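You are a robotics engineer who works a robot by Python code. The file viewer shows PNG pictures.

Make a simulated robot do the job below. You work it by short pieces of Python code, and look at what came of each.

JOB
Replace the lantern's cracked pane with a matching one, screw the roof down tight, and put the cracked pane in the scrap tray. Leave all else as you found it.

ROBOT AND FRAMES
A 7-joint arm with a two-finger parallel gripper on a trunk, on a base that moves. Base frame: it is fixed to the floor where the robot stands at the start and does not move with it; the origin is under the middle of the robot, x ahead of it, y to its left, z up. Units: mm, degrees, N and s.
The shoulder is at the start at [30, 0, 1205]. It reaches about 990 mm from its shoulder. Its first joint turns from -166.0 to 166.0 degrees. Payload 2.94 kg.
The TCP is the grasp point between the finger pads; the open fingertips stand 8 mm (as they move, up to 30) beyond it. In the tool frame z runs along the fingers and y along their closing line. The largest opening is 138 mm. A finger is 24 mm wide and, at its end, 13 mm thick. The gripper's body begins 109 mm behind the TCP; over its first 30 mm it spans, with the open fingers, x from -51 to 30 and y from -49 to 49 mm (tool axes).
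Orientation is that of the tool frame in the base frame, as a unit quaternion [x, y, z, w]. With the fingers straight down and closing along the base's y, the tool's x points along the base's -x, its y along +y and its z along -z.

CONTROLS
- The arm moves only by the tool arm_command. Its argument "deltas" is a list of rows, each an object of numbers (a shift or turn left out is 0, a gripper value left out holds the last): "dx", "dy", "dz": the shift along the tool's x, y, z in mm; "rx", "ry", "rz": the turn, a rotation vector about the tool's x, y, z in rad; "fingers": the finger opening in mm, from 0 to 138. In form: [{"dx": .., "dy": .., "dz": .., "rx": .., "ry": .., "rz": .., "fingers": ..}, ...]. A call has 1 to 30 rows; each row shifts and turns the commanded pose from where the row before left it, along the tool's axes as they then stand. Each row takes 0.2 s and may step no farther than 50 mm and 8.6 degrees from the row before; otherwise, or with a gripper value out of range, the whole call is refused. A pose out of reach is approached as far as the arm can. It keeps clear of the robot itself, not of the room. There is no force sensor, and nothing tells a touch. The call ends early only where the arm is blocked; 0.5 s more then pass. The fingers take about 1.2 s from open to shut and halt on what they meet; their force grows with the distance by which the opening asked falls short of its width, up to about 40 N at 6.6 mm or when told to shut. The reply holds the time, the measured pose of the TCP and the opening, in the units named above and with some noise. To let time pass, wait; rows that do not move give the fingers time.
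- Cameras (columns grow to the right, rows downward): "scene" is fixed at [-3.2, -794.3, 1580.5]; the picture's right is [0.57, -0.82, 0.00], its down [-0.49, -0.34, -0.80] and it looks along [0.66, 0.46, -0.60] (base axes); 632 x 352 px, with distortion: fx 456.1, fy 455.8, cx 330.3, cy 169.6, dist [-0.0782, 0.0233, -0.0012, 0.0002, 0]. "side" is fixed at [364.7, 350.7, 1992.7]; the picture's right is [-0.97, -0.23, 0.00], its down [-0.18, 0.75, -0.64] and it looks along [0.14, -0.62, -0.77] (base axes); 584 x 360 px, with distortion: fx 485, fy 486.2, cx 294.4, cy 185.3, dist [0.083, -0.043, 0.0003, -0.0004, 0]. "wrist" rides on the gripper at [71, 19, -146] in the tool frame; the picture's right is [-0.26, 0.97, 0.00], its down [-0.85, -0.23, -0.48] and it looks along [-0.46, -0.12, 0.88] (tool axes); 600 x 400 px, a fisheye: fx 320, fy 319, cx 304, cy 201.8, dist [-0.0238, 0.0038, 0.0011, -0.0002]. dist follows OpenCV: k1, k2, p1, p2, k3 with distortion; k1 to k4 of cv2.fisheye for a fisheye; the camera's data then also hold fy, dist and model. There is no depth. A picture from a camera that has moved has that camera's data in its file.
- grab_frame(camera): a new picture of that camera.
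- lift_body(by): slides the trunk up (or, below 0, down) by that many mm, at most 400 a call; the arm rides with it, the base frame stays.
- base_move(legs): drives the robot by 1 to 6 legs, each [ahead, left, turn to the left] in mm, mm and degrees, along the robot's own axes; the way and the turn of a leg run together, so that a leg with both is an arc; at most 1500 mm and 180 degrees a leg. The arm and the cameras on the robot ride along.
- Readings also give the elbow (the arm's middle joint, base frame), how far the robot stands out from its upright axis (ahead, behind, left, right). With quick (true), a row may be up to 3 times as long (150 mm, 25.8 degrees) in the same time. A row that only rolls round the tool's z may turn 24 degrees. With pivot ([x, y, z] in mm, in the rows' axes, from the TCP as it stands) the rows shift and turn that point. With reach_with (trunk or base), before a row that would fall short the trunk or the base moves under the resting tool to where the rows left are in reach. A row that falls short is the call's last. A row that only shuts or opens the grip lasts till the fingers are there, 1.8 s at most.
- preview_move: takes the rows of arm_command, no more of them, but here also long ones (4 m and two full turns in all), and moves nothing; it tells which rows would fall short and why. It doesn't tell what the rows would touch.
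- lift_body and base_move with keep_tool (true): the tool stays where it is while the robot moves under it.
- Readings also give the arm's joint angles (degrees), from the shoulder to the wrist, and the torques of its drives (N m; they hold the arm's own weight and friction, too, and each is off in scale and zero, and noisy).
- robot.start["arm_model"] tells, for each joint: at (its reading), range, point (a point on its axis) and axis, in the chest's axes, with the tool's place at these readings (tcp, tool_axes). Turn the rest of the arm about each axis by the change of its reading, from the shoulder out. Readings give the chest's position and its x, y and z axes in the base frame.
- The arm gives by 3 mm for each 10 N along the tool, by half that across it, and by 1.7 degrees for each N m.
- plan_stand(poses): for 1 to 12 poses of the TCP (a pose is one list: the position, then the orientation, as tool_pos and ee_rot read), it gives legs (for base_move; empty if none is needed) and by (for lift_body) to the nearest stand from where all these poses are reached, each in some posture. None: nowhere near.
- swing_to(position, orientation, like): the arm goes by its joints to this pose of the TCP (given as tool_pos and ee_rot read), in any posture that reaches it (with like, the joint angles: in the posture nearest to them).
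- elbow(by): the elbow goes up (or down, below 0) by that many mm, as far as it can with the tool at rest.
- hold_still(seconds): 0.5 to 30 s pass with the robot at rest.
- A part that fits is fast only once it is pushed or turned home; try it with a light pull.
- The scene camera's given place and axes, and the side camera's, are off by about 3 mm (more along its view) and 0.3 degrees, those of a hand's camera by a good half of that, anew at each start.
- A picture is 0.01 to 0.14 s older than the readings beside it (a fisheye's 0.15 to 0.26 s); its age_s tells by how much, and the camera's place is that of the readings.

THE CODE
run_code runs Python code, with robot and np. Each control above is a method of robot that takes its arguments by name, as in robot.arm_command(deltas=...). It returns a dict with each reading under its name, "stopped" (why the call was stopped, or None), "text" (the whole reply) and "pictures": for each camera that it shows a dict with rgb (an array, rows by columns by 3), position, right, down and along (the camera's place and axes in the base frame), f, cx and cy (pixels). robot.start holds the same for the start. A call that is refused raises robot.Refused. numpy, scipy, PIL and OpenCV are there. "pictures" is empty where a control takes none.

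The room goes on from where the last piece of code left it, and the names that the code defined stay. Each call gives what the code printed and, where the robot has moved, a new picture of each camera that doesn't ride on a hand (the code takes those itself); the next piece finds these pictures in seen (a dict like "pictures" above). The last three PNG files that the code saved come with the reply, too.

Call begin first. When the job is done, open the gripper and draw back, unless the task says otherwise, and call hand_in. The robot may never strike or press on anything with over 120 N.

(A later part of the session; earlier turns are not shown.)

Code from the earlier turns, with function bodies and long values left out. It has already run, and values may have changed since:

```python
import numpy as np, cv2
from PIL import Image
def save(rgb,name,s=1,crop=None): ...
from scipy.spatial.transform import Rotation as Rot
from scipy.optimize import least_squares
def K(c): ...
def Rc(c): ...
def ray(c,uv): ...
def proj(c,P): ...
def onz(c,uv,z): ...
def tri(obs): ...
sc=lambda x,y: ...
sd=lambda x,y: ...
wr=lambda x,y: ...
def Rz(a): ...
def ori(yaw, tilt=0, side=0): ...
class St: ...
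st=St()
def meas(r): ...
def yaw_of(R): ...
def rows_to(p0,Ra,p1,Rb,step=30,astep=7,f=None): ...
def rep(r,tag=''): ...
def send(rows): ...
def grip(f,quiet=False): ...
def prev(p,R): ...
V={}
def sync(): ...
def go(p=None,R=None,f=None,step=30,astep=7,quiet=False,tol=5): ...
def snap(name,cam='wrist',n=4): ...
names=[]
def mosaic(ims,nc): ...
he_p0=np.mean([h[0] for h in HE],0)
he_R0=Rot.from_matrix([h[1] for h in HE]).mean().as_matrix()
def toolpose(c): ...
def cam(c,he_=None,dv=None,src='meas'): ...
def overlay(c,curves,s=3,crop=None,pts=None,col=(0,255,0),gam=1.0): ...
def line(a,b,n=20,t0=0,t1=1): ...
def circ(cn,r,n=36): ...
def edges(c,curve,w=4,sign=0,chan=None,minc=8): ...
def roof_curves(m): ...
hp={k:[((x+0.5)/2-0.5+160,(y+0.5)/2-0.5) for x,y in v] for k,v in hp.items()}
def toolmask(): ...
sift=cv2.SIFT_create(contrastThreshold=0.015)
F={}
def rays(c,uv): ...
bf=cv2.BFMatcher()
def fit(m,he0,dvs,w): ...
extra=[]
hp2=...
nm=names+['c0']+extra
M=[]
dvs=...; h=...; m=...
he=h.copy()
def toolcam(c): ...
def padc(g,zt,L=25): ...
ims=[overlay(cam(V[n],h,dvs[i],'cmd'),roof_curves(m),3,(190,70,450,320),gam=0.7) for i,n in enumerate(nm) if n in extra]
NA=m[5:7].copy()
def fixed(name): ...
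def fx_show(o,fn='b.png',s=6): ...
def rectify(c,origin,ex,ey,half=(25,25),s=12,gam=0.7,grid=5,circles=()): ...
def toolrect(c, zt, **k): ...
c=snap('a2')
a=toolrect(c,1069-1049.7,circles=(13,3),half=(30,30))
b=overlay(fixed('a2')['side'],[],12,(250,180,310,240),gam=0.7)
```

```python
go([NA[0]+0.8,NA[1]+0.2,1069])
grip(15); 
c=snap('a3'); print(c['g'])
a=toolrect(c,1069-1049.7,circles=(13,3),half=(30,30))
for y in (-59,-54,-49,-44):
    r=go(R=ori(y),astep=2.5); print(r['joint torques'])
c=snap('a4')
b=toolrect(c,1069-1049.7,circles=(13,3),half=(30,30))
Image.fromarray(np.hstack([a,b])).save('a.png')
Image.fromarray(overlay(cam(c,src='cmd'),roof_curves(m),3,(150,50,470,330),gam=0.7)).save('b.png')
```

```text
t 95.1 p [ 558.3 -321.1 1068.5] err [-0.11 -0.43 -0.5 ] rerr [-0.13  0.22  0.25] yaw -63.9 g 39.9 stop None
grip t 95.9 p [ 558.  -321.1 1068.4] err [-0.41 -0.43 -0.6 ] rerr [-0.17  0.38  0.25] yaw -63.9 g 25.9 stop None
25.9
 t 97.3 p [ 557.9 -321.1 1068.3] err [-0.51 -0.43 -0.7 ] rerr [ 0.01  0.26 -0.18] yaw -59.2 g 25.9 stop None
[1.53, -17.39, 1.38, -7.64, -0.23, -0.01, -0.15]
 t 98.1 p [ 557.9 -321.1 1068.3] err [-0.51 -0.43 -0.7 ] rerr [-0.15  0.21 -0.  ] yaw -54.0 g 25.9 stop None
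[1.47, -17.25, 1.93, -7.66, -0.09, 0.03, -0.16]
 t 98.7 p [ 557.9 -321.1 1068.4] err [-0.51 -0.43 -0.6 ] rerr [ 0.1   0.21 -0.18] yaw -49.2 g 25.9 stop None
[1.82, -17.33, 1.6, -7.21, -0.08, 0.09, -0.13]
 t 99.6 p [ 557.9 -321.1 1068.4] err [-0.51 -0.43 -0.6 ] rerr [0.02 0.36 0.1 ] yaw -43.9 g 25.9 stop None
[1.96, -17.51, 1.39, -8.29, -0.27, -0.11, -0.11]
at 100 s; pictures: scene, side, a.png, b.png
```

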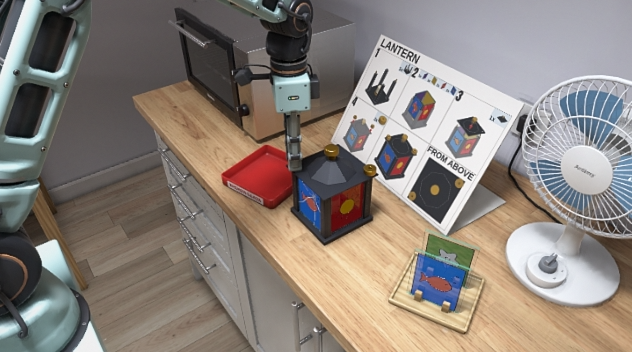

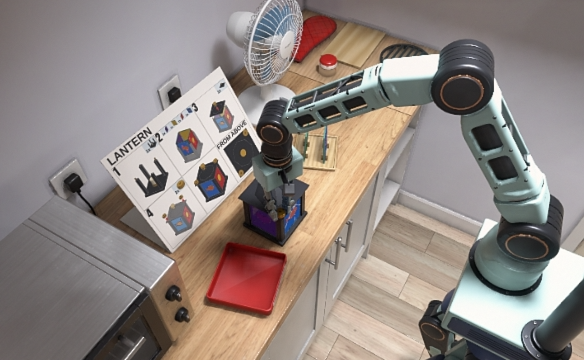

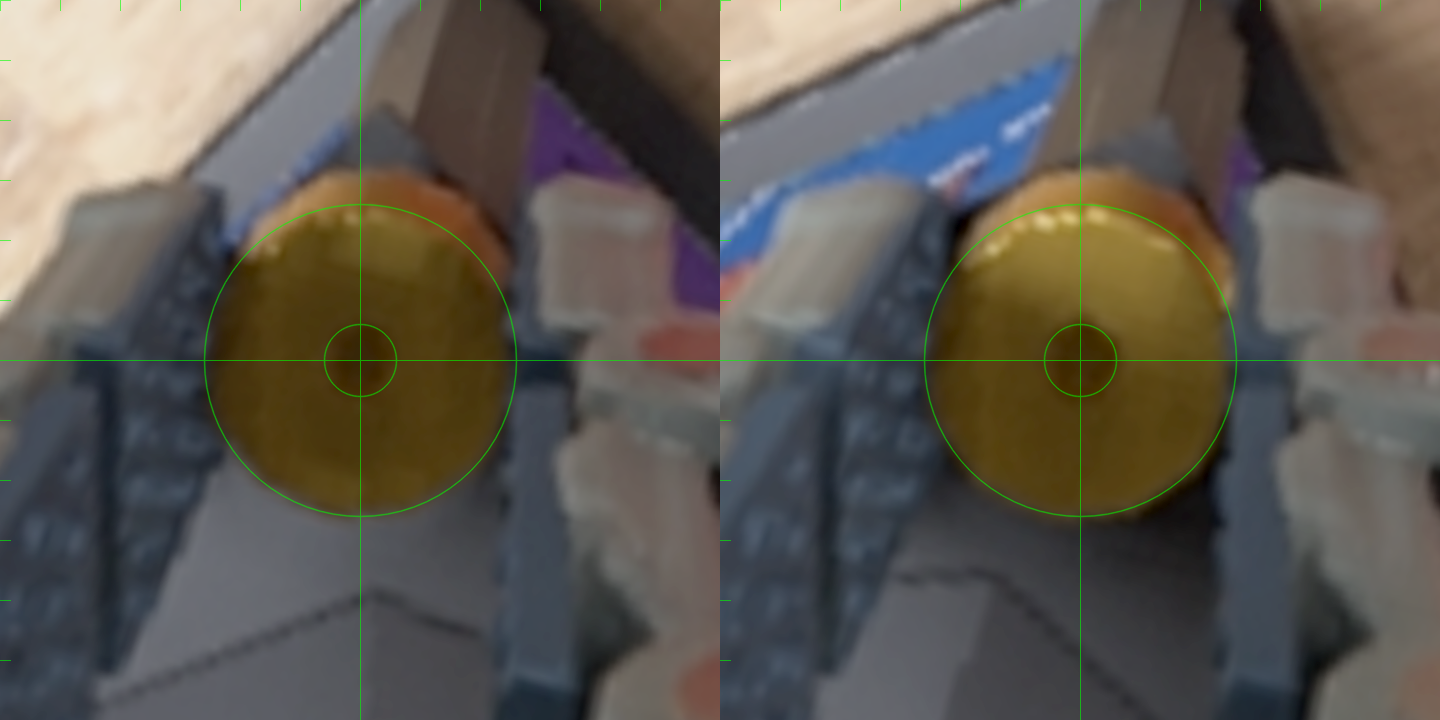

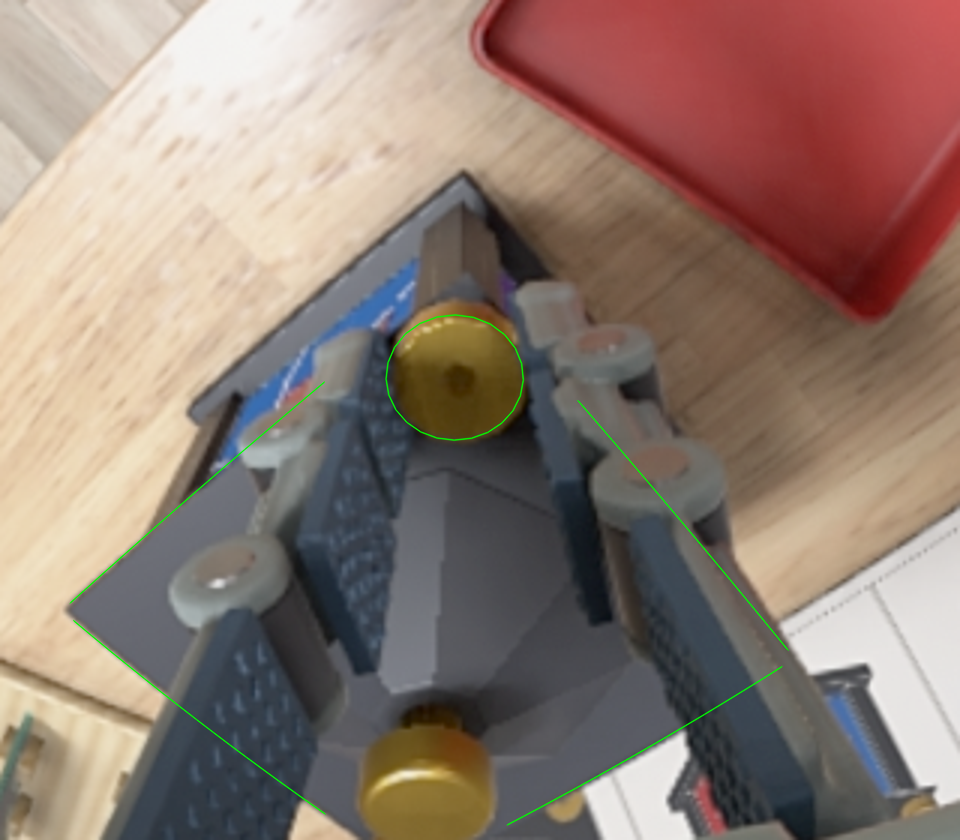

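```python
def turn(y0,y1,z0,z1,xy,n,astep=7,log=True):
    for k in range(1,n+1):
        r=go([xy[0],xy[1],z0+(z1-z0)*k/n],ori(y0+(y1-y0)*k/n),astep=astep,quiet=True)
        if log:
            p,R=meas(r); print('yaw %.0f'%(y0+(y1-y0)*k/n),'dyaw %.1f'%(np.degrees(Rot.from_matrix(R@st.R.T).as_rotvec())[2]),'err',p-st.p,'g',r['grip_width'],r['joint torques'])
    return r
xyA=st.p[:2].copy()
turn(-44,115.9,1069,1069.8,xyA,8)
c=snap('a5'); a=toolrect(c,1069-1049.7,circles=(13,3),half=(30,30))
grip(38)
c=snap('a6'); b=toolrect(c,1069-1049.7,circles=(13,3),half=(30,30))
Image.fromarray(np.hstack([a,b])).save('a.png')
Image.fromarray(overlay(cam(c,src='cmd'),roof_curves(m),3,(150,0,470,280),gam=0.7)).save('b.png')
```

```text
yaw -24 dyaw 0.1 err [-0.51 -0.43 -0.7 ] g 25.9 [1.92, -17.63, 1.71, -7.58, -0.28, 0.17, -0.09]
yaw -4 dyaw 0.2 err [-0.51 -0.43 -0.7 ] g 25.9 [1.57, -17.42, 2.66, -7.4, -0.15, -0.05, -0.15]
yaw 16 dyaw 0.0 err [-0.51 -0.43 -0.8 ] g 25.9 [2.42, -17.62, 2.74, -7.15, -0.38, -0.28, -0.1]
yaw 36 dyaw 0.2 err [-0.61 -0.43 -0.8 ] g 25.9 [1.83, -16.72, 2.68, -7.27, -0.18, 0.12, -0.09]
yaw 56 dyaw 0.4 err [-0.61 -0.43 -0.9 ] g 25.9 [1.63, -15.56, 3.69, -6.27, -0.06, -0.04, -0.11]
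yaw 76 dyaw 0.2 err [-0.61 -0.43 -0.9 ] g 25.9 [1.63, -15.49, 3.8, -6.44, -0.07, 0.08, -0.1]
yaw 96 dyaw 0.1 err [-0.61 -0.43 -0.9 ] g 25.9 [1.37, -14.83, 4.26, -6.36, -0.18, 0.26, -0.15]
yaw 116 dyaw 0.2 err [-0.61 -0.43 -1.  ] g 25.9 [1.27, -14.77, 4.7, -5.93, -0.01, 0.26, -0.1]
grip t 108.4 p [ 558.3 -320.2 1068.9] err [-0.11  0.47 -0.9 ] rerr [-0.22 -0.13  0.25] yaw 116.1 g 37.6 stop None
at 109 s; pictures: scene, side, a.png, b.png
```

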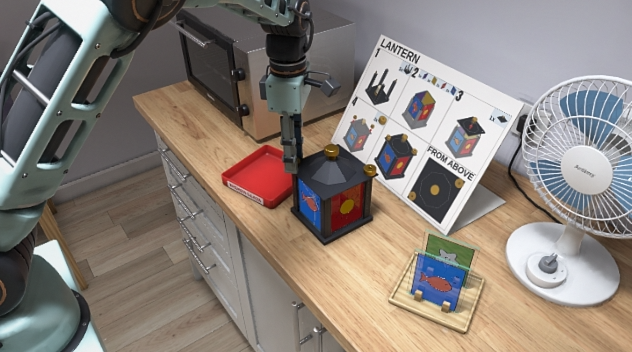

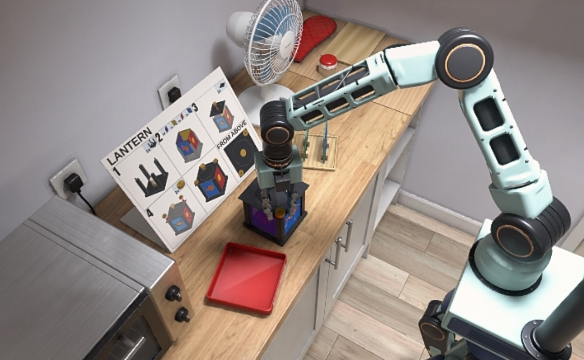

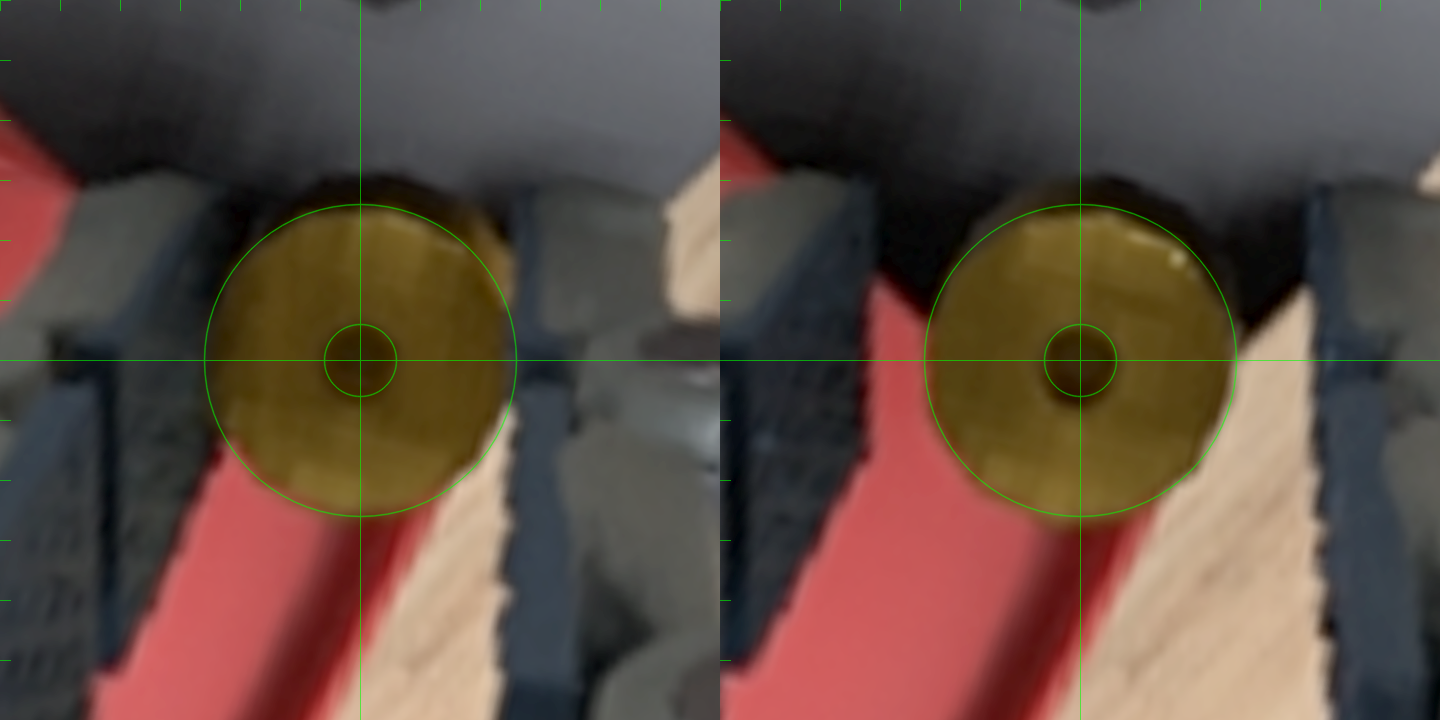

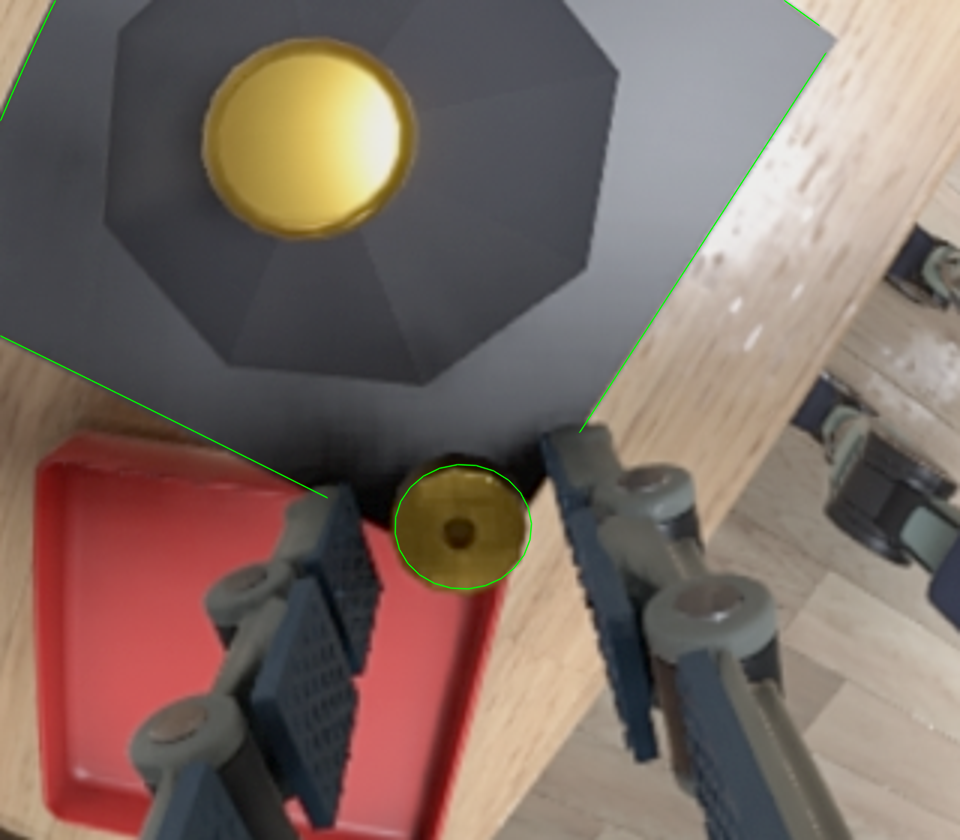

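```python
print(st.last['joint torques'])
go([*xyA,1090],step=12)
go([*xyA,1090],ori(25.9),astep=20,quiet=True); go([*xyA,1090],ori(-64.1),astep=20)
print(st.last['joint angles'])
go([*xyA,1120])
go([470,-350,1120],ori(-19,-25)); go([470,-350,1100])
c=snap('e1b')
def lanternfit(c,m,w=3,dof=(0,1,2,3,4,5),base=None):
    # camera-pose correction so that the model roof matches; returns corrected camera and dv
    dv=np.zeros(6)
    for it,ww in enumerate((w+2,w)):
        cc=cam(c,None,dv,'cmd'); cus=roof_curves(m)[:4]; E=[edges(cc,cu,ww) for cu in cus]
        def res(x):
            cc=cam(c,None,x,'cmd'); out=[]
            for cu,e in zip(cus,E):
                if not e: continue
                uv=proj(cc,cu[[k[0] for k in e]]); out+=list(np.sum((uv-[k[1] for k in e])*[k[2] for k in e],1)/0.5)
            out=np.array(out); out=np.sign(out)*np.sqrt(2*np.log1p(out**2/2))
            return np.r_[out,x[:3]/[1.5,1.5,0.7],x[3:]/[0.2,0.2,0.7]]
        dv=least_squares(res,dv).x
    return cam(c,None,dv,'cmd'),dv
ims=[]
for n in ('e1','e1b'):
    cc,dv=lanternfit(V[n],m); print(dv)
    ims.append(rectify(cc,[*NA,1049.7],Rz(-19)@[0,-1,0],[0,0,-1],half=(25,25)))
Image.fromarray(np.hstack(ims)).save('a.png')
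```

```text
[0.8, -16.87, 4.36, -6.72, -0.01, -0.04, -0.01]
 t 109.8 p [ 558.8 -320.6 1089.6] err [ 0.39  0.07 -0.4 ] rerr [-0.38 -0.17  0.19] yaw 116.1 g 37.6 stop None
 t 112.7 p [ 558.9 -320.5 1088.5] err [ 0.49  0.17 -1.5 ] rerr [0.16 0.04 0.09] yaw -64.0 g 37.6 stop None
[-7.9, 27.6, 6.6, 93.2, -3.3, 59.5, 62.7]
 t 113.4 p [ 556.7 -319.9 1120. ] err [-1.71  0.77  0.  ] rerr [0.16 0.04 0.34] yaw -63.8 g 37.6 stop None
 t 115.4 p [ 469.6 -351.3 1119.6] err [-0.4 -1.3 -0.4] rerr [-0.1  -0.27  0.13] yaw -18.9 g 37.6 stop None
 t 116.1 p [ 469.1 -349.9 1098.7] err [-0.9  0.1 -1.3] rerr [-0.09 -0.04  0.23] yaw -18.8 g 37.6 stop None
[ 1.97 -0.23  0.5   0.21  0.33  0.08]
[ 0.77 -1.98 -0.16  0.07  0.36  0.25]
at 117 s; pictures: scene, side, a.png
```

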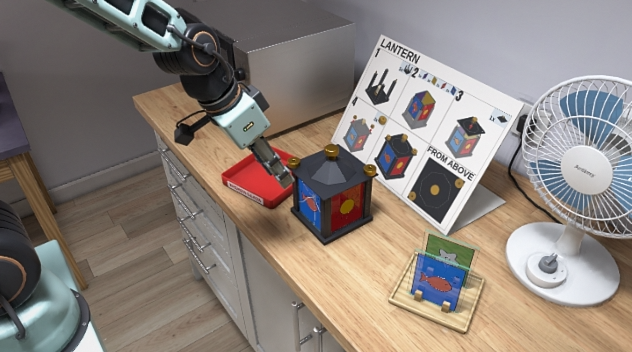

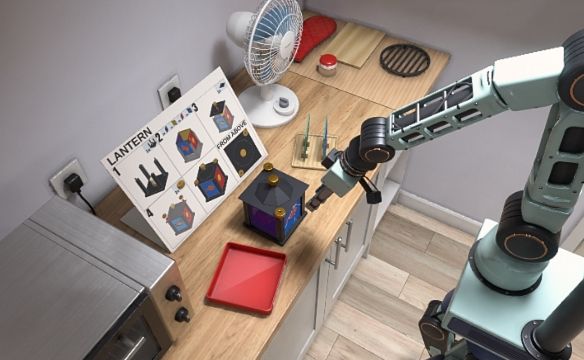

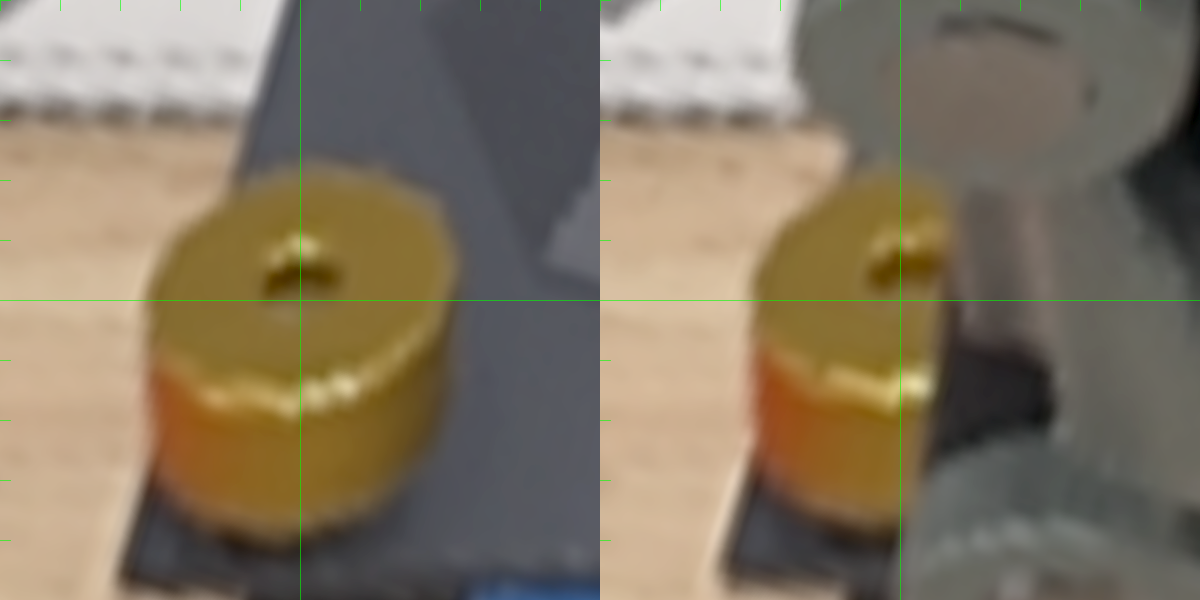

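```python
def tq(n=4):
    return np.mean([robot.hold_still(seconds=0.5)['joint torques'] for i in range(n)],0)
go([470,-350,1130]); go([*xyA,1130],ori(-64.1)); go([*xyA,1085],step=15)
go([*xyA,1069.8],step=6); print('free',tq())
c=snap('a7'); a=toolrect(c,19.3,circles=(13,3),half=(30,30))
grip(15); print('held',tq())
turn(-64.1,115.9,1069.8,1070.8,xyA,4); print('held',tq())
c1=snap('a8')
go([*xyA,1072.8],step=1); print('pull',tq())
c2=snap('a9')
go([*xyA,1070.8],step=1)
def flow(c1,c2,box):
    x0,y0,x1,y1=box
    g=[cv2.GaussianBlur(cv2.cvtColor(c['rgb'],cv2.COLOR_RGB2GRAY).astype(np.float32),(0,0),0.8) for c in (c1,c2)]
    W=np.float32([[1,0,x0],[0,1,y0]])
    cc,W=cv2.findTransformECC(g[0][y0:y1,x0:x1],g[1],W,cv2.MOTION_TRANSLATION,(3,100,1e-6),None,1)
    return np.round([W[0,2]-x0,W[1,2]-y0,cc],2)
for nme,box in dict(dome=(255,110,320,140),corner=(400,2,445,40),knob=(210,5,300,88),tray=(150,135,190,180),nut=(285,160,325,195)).items(): print(nme,flow(c1,c2,box))
Image.fromarray(np.hstack([a,toolrect(c2,19.3,circles=(13,3),half=(30,30))])).save('a.png')
```

```text
t 117.3 p [ 469.  -349.5 1129. ] err [-1.   0.5 -1. ] rerr [-0.07 -0.05  0.12] yaw -18.9 g 37.6 stop None
 t 119.3 p [ 558.2 -321.4 1128.6] err [-0.21 -0.73 -1.4 ] rerr [-0.19  0.12  0.19] yaw -63.9 g 37.6 stop None
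 t 120.3 p [ 558.4 -319.6 1085.9] err [-0.01  1.07  0.9 ] rerr [-0.16 -0.04  0.19] yaw -63.9 g 37.6 stop None
 t 121.3 p [ 558.5 -319.9 1069.5] err [ 0.09  0.77 -0.3 ] rerr [-0.06 -0.1   0.34] yaw -63.8 g 37.6 stop None
free [  1.27 -17.62   1.67  -7.46  -0.04   0.05  -0.04]
grip t 124.6 p [ 557.7 -319.2 1068.4] err [-0.71  1.47 -1.4 ] rerr [-0.12 -0.19  0.34] yaw -63.8 g 26.2 stop None
held [  1.62 -17.7    1.21  -7.33  -0.14   0.26  -0.1 ]
yaw -19 dyaw -0.0 err [-0.81  1.37 -1.55] g 26.2 [1.72, -16.93, 2.79, -7.76, -0.13, 0.09, -0.07]
yaw 26 dyaw 0.3 err [-0.81  1.27 -1.7 ] g 26.2 [1.57, -16.82, 3.31, -7.59, -0.09, 0.12, -0.1]
yaw 71 dyaw 0.3 err [-0.61  1.17 -1.75] g 26.2 [1.53, -16.9, 3.8, -7.44, -0.13, 0.04, -0.12]
yaw 116 dyaw -0.1 err [-1.01  0.07 -2.  ] g 26.2 [1.62, -16.29, 5.38, -6.85, -0.18, 0.15, -0.04]
held [  1.24 -16.56   4.94  -6.92  -0.06   0.08  -0.04]
 t 136.8 p [ 557.4 -320.6 1068.8] err [-1.01  0.07 -4.  ] rerr [ 0.22  0.13 -0.07] yaw 115.8 g 26.2 stop None
pull [  1.04 -18.83   5.79  -9.05  -0.18  -0.12  -0.05]
 t 139.8 p [ 557.5 -320.6 1068.8] err [-0.91  0.07 -2.  ] rerr [ 0.02  0.26 -0.17] yaw 115.7 g 26.2 stop None
dome [-0.2   0.06  1.  ]
corner [-0.28 -0.07  1.  ]
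knob [0.13 0.02 1.  ]
tray [-0.23  0.41  1.  ]
nut [-0.01  0.15  1.  ]
at 140 s; pictures: scene, side, a.png
```

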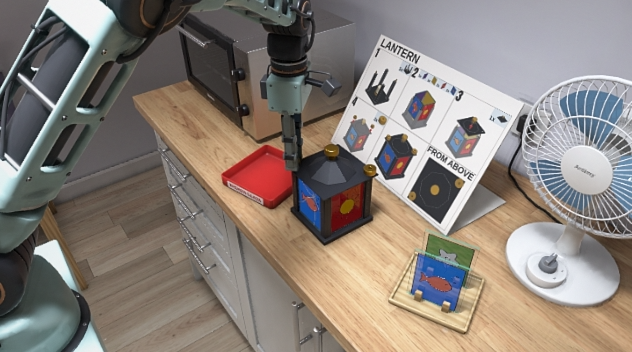

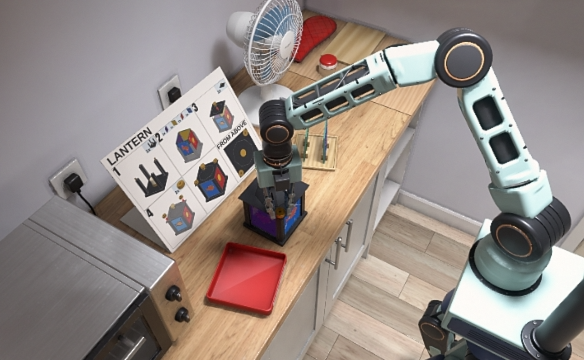

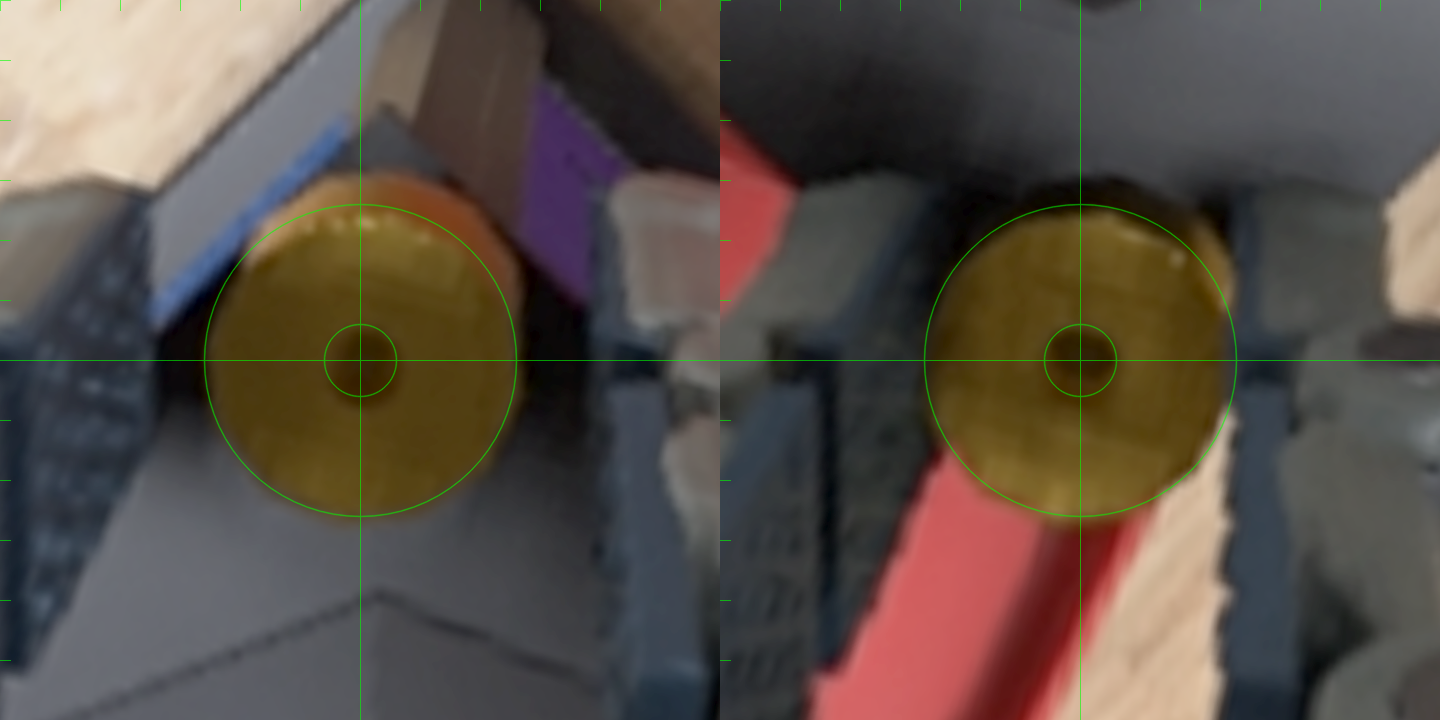

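```python
def pulltest(xy,z,d=2.0):
    r0=robot.hold_still(seconds=0.5); c1=snap('p1',n=2)
    r1=go([*xy,z+d],step=1,quiet=True,tol=7); c2=snap('p2',n=2)
    dz=c2['tp'][2]-c1['tp'][2]
    print('  pull dz %.1f'%dz,'z',c1['tp'][2],'tq2',r0['joint torques'][1],r1['joint torques'][1])
    return dz
def unscrew_cycle(xy,z,y0,y1,rise=0.5):
    # starts holding the nut at yaw y1
    grip(38,quiet=True)
    go([*xy,z+20],step=12,quiet=True)
    ym=(y0+y1)/2
    go(R=ori(ym),astep=20,quiet=True); go(R=ori(y0),astep=20,quiet=True)
    go([*xy,z+4],step=10,quiet=True); go([*xy,z],step=3,quiet=True)
    r=grip(15,quiet=True); print('grip',r['grip_width'],np.array(r['tool_pos'])-st.p)
    assert 24<r['grip_width']<27.5
    r=turn(y0,y1,z,z+rise,xy,2,log=False); print('turned',r['grip_width'],np.array(r['tool_pos'])-st.p,r['joint torques'])
    return z+rise
zA=1070.0; nA=2
for i in range(5):
    zA=unscrew_cycle(xyA,zA,-64.1,115.9); nA+=1
    print('half turns',nA,zA)
    dz=pulltest(xyA,zA)
    if abs(dz)>0.6: break
    go([*xyA,zA],step=1,quiet=True)
c=V['p2']
Image.fromarray(np.hstack([toolrect(V['p1'],19.3,circles=(13,3),half=(30,30)),toolrect(c,19.3,circles=(13,3),half=(30,30))])).save('a.png')
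for nme,box in dict(dome=(255,110,320,140),corner=(400,2,445,40),knob=(210,5,300,88),tray=(150,135,190,180),nut=(285,160,325,195)).items(): print(nme,flow(V['p1'],V['p2'],box))
```

```text
grip 25.9 [-1.41  0.17  0.1 ]
turned 25.9 [-1.51  0.57  0.1 ] [2.14, -16.2, 5.02, -7.86, -0.64, -0.2, -0.12]
half turns 3 1070.5
  pull dz 0.0 z 1070.6 tq2 -16.59 -19.2
grip 26.2 [-0.81 -0.23 -1.5 ]
turned 26.2 [ 0.09  0.57 -2.5 ] [2.82, -16.49, 5.11, -7.7, -0.73, -0.32, -0.04]
half turns 4 1071.0
  pull dz 0.0 z 1068.5 tq2 -16.79 -17.7
grip 25.7 [ 0.89 -1.73 -3.5 ]
turned 25.7 [-1.71  0.77 -2.7 ] [2.48, -16.08, 5.1, -7.4, -0.57, -0.01, -0.11]
half turns 5 1071.5
  pull dz 0.0 z 1068.8 tq2 -16.9 -19.04
grip 25.7 [ 0.09 -0.13 -3.9 ]
turned 25.7 [-0.11  0.27 -3.9 ] [2.84, -16.63, 4.43, -7.66, -0.79, 0.0, -0.08]
half turns 6 1072.0
  pull dz 0.0 z 1068.1 tq2 -16.63 -19.1
grip 25.6 [-0.01  0.47 -2.6 ]
turned 25.6 [-0.61  0.77 -3.9 ] [2.91, -15.53, 4.79, -7.19, -0.79, -0.06, -0.15]
half turns 7 1072.5
  pull dz 0.0 z 1068.6 tq2 -16.14 -18.32
dome [-0.02  0.03  1.  ]
corner [-0.03 -0.04  1.  ]
knob [0.06 0.08 1.  ]
tray [-0.07  0.01  1.  ]
nut [ 0.01 -0.01  1.  ]
at 216 s; pictures: scene, side, a.png
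```

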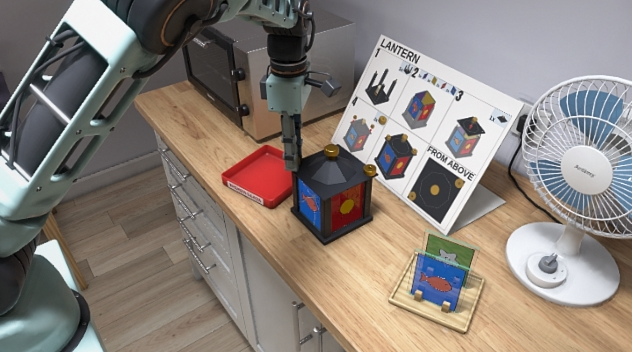

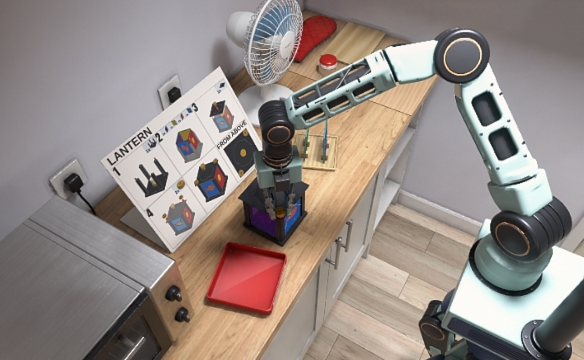

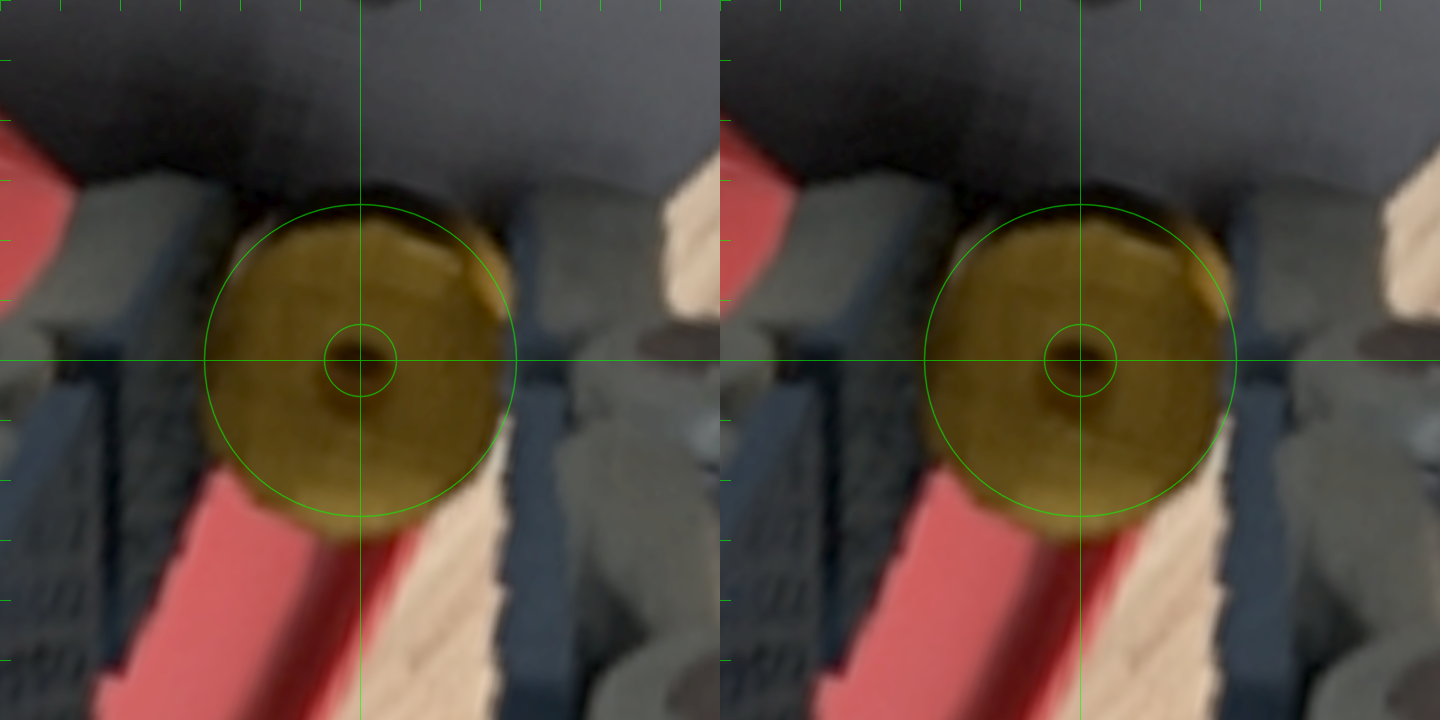

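```python
BIAS=np.array([0.2,0.7,0.2])
def errs(r):
    p,R=meas(r); return np.r_[p-BIAS-st.p,np.degrees(Rot.from_matrix(R@st.R.T).as_rotvec())]
def resync(E,gain=1.0,rot=0.5,show=False):
    e=np.mean(E,0)
    if show: print('  resync',e,'sd',np.std(E,0))
    st.p=st.p+gain*e[:3]; st.R=Rot.from_rotvec(np.radians(rot*e[3:])).as_matrix()@st.R
def unscrew_cycle(xy,z,y0,y1,rise=0.5):
    grip(38,quiet=True); E=[]
    E.append(errs(go([*xy,z+23],step=12,quiet=True,tol=7)))
    for y in np.linspace(y1,y0,4)[1:]: E.append(errs(go(R=ori(y),astep=20,quiet=True,tol=7)))
    resync(E,show=True)
    go([*xy,z+4],ori(y0),step=10,quiet=True); go([*xy,z],step=3,quiet=True)
    c=snap('pre',n=2)
    r=grip(15,quiet=True); print('grip',r['grip_width'],np.array(r['tool_pos'])-st.p)
    assert 24<r['grip_width']<27.5
    r=turn(y0,y1,z,z+rise,xy,2,log=False); print('turned',r['grip_width'],np.array(r['tool_pos'])-st.p,r['joint torques'])
    return z+rise
zA=1072.0; ims=[]
for i in range(4):
    zA=unscrew_cycle(xyA,zA,-64.1,115.9); nA+=1
    ims.append(toolrect(V['pre'],19.3,circles=(13,3),half=(22,22),s=8))
    print('half turns',nA,zA)
    dz=pulltest(xyA,zA)
    if abs(dz)>0.6: break
    go([*xyA,zA+1],step=1,quiet=True)
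ims+=[toolrect(V[k],19.3,circles=(13,3),half=(22,22),s=8) for k in ('p1','p2')]
Image.fromarray(mosaic(ims,3)).save('a.png')
for nme,box in dict(dome=(255,110,320,140),corner=(400,2,445,40),knob=(210,5,300,88),tray=(150,135,190,180),nut=(285,160,325,195)).items(): print(nme,flow(V['p1'],V['p2'],box))
```

```text
resync [ 0.21 -1.01 -4.4  -0.08  0.03 -0.39] sd [0.33 0.08 0.19 0.18 0.07 0.16]
grip 25.6 [ 0.69  1.07 -0.2 ]
turned 25.6 [ 0.39  0.17 -0.2 ] [0.76, -15.73, 6.86, -6.03, 0.32, 0.05, -0.14]
half turns 8 1072.5
  pull dz 0.5 z 1072.3 tq2 -16.67 -16.11
  resync [-0.24  0.24 -0.03  0.08 -0.08 -0.31] sd [0.91 0.44 0.68 0.05 0.09 0.08]
grip 25.6 [0.29 0.37 0.6 ]
turned 25.6 [ 0.69 -0.03  0.1 ] [1.59, -15.96, 6.58, -6.52, -0.18, 0.09, -0.11]
half turns 9 1073.0
  pull dz 0.1 z 1073.1 tq2 -16.75 -16.68
  resync [-0.96 -0.03 -0.1   0.01 -0.01 -0.11] sd [0.76 0.43 0.49 0.1  0.11 0.13]
grip 25.6 [-0.41 -0.13  0.2 ]
turned 25.6 [-0.31 -0.13 -0.2 ] [0.34, -16.76, 7.76, -7.05, -0.09, -0.96, -0.14]
half turns 10 1073.5
  pull dz 0.7 z 1073.3 tq2 -16.38 -17.05
dome [-0.26 -0.49  1.  ]
corner [-0.67  0.12  1.  ]
knob [ 0.21 -0.06  1.  ]
tray [ 0.52 -0.5   1.  ]
nut [ 0.03 -0.    1.  ]
at 265 s; pictures: scene, side, a.png
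```

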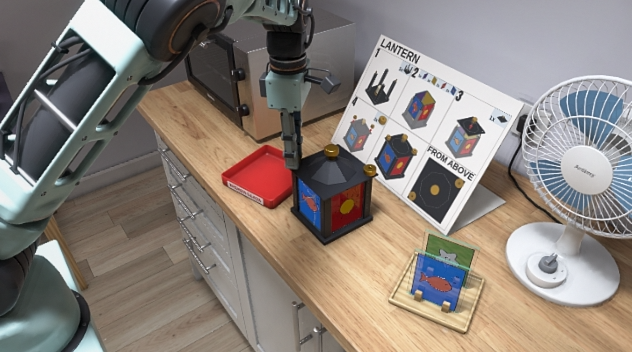

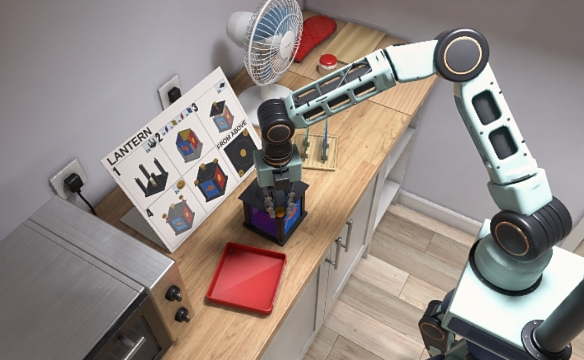

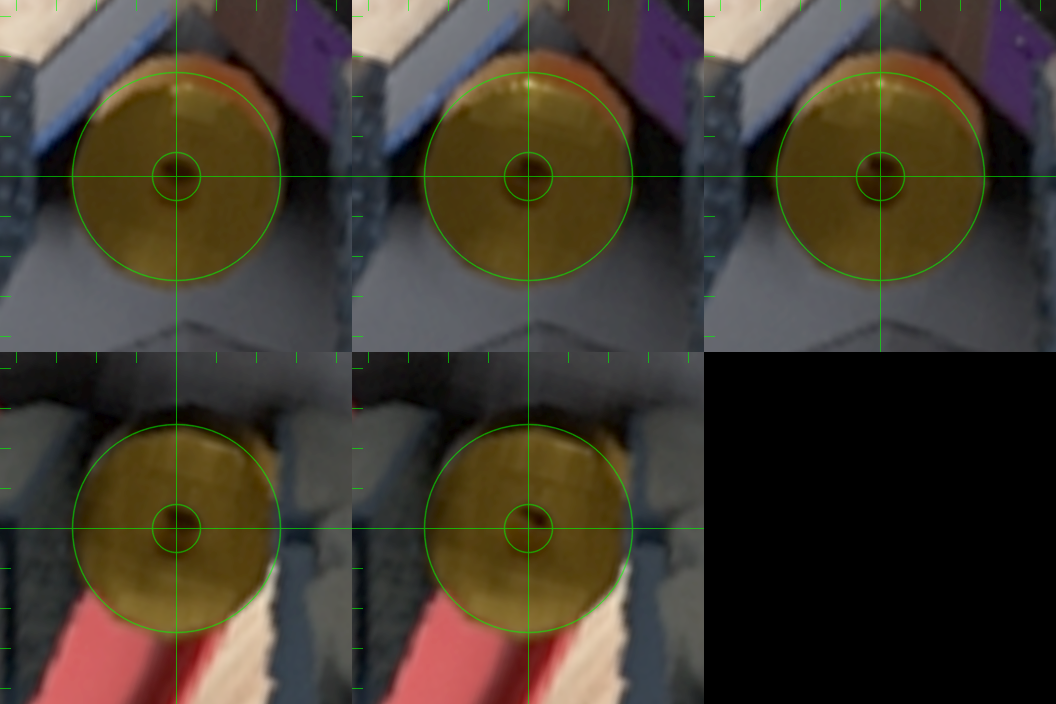

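```python
for dz in (1.5,1.5):
    r=go([*xyA,st.p[2]+dz],step=1,tol=7); print(r['joint torques'])
c=snap('p3')
for nme,box in dict(dome=(255,110,320,140),corner=(400,2,445,40),knob=(210,5,300,88),tray=(150,135,190,180),nut=(285,160,325,195)).items(): print(nme,flow(V['p1'],V['p3'],box))
o=fixed('p3')
for k,box in (('scene',(295,205,345,245)),('scene',(340,165,380,225)),('side',(240,190,265,230))): print(k,flow(V['a1_'+k],o[k],box))
fx_show(o,'a.png')
```

```text
t 265.2 p [ 558.8 -319.9 1076.4] err [ 0.39  0.77 -0.6 ] rerr [-0.35  0.09 -0.01] yaw 115.9 g 25.6 stop None
[0.15, -17.69, 7.03, -7.26, -0.07, -0.89, -0.07]
 t 266.1 p [ 558.4 -320.7 1076.7] err [-0.01 -0.03 -1.8 ] rerr [-0.22 -0.13 -0.07] yaw 115.8 g 25.6 stop None
[1.13, -16.68, 6.85, -7.55, -0.17, -0.36, -0.11]
dome [-0.07 -1.39  0.99]
corner [-2.85  0.82  0.99]
knob [0.54 1.17 1.  ]
tray [ 2.33 -1.19  1.  ]
nut [-0.02  0.1   1.  ]
scene [-0.74 -0.15  0.95]
scene [-0.07 -0.    1.  ]
side [ 0.17 -0.02  0.96]
at 267 s; pictures: scene, side, a.png
```

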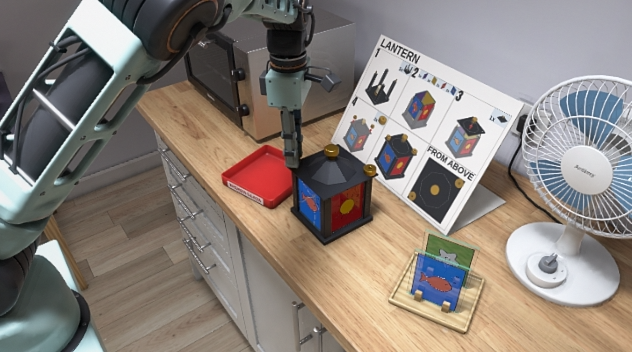

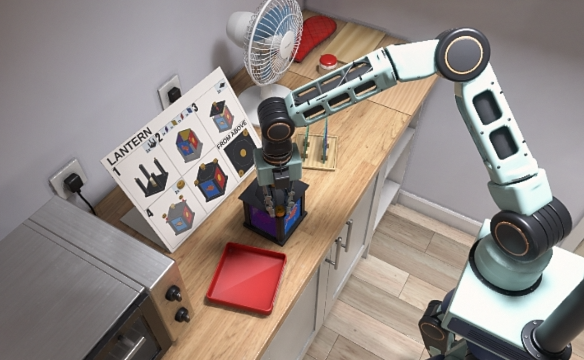

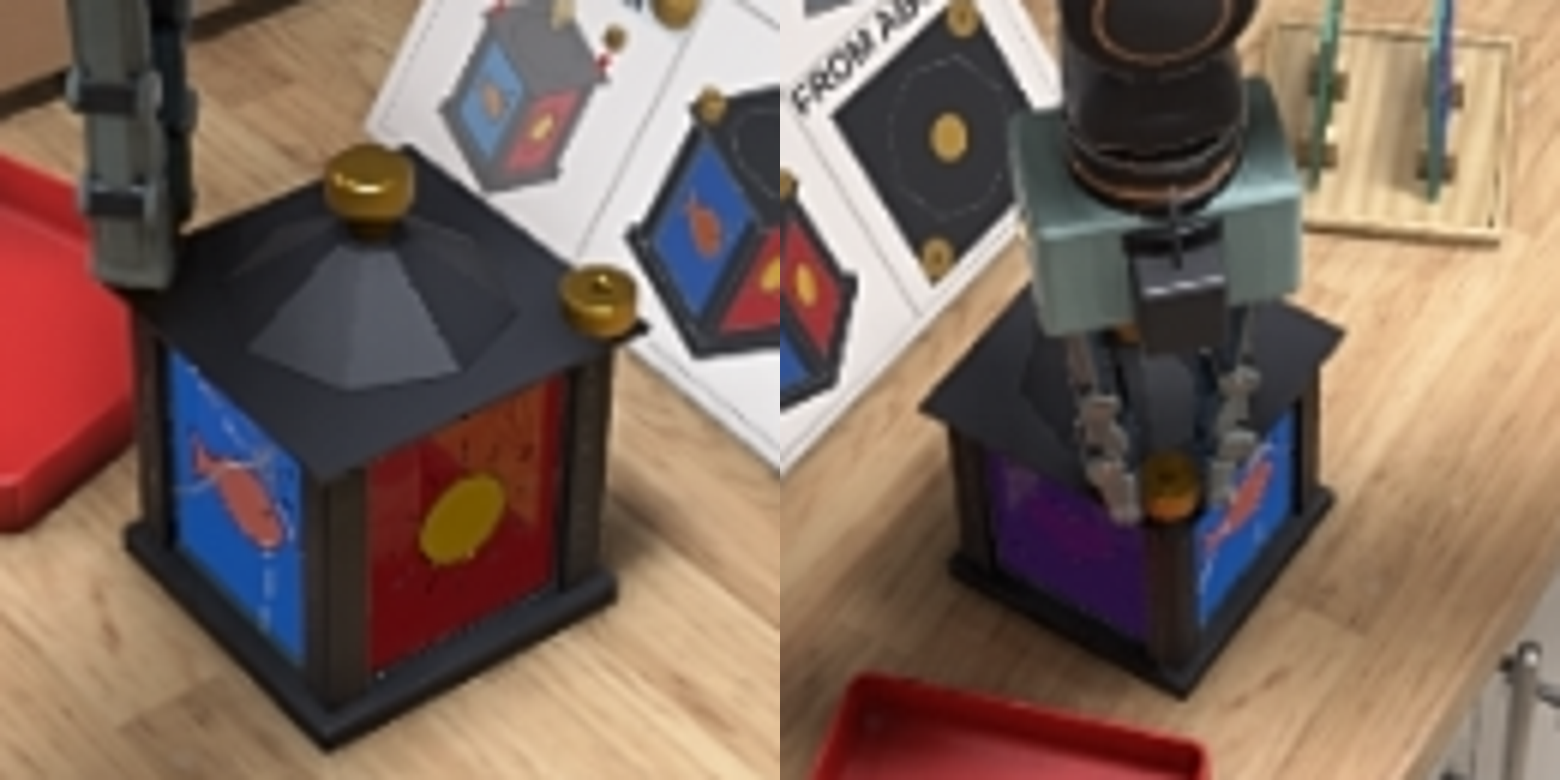

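```python
r=go([*xyA,1088],step=2.5,tol=7); print(r['joint torques'])
r=go([*xyA,1125],step=15,tol=7)
c=snap('a10')
Image.fromarray(overlay(cam(c,src='cmd'),roof_curves(m),3,(150,20,470,280),gam=0.7)).save('a.png')
# counter height from matched wood features
zs=[]
for i,j,da,db in M:
    ca,cb=cam(V[nm[i]],he,dvs[i],'cmd'),cam(V[nm[j]],he,dvs[j],'cmd')
    if np.linalg.norm(ca['position']-cb['position'])<90: continue
    for u,v in zip(da@Rc(ca),db@Rc(cb)):
        A=np.c_[u,-v]; t=np.linalg.lstsq(A,cb['position']-ca['position'],rcond=None)[0]; P=ca['position']+t[0]*u
        if 905<P[2]<930 and 430<P[0]<680 and -600<P[1]<-250: zs.append(P[2])
print(len(zs),np.percentile(zs,[10,25,50,75,90]))
ZC=float(np.median(zs))
def topmap(c,cen=(580,-380),half=(420,260),s=1.6,z=None):
    im=rectify(c,[*cen,ZC if z is None else z],[0,-1,0],[-1,0,0],half=half,s=s,gam=0.9,grid=0)
    for y in range(-800,101,100):
        u=int((cen[1]-y+half[0])*s); cv2.line(im,(u,0),(u,im.shape[0]),(0,200,0),1); cv2.putText(im,str(y),(u+2,14),0,0.5,(0,0,255),1)
    for x in range(300,901,100):
        v=int((cen[0]-x+half[1])*s); cv2.line(im,(0,v),(im.shape[1],v),(0,200,0),1); cv2.putText(im,str(x),(2,v-2),0,0.5,(0,0,255),1)
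    return im
Image.fromarray(topmap(cam(V['e2'],he,dvs[10],'cmd'))).save('b.png')
```

```text
t 267.7 p [ 558.9 -320.4 1087.9] err [ 0.49  0.27 -0.1 ] rerr [-0.12 -0.19 -0.07] yaw 115.8 g 25.6 stop None
[1.15, -16.15, 6.05, -7.41, -0.02, 0.12, -0.17]
 t 268.7 p [ 558.5 -320.4 1124.2] err [ 0.09  0.27 -0.8 ] rerr [-0.32 -0.07 -0.32] yaw 115.6 g 25.6 stop None
307 [907.9  908.88 909.77 910.81 911.89]
at 269 s; pictures: scene, side, a.png, b.png
```

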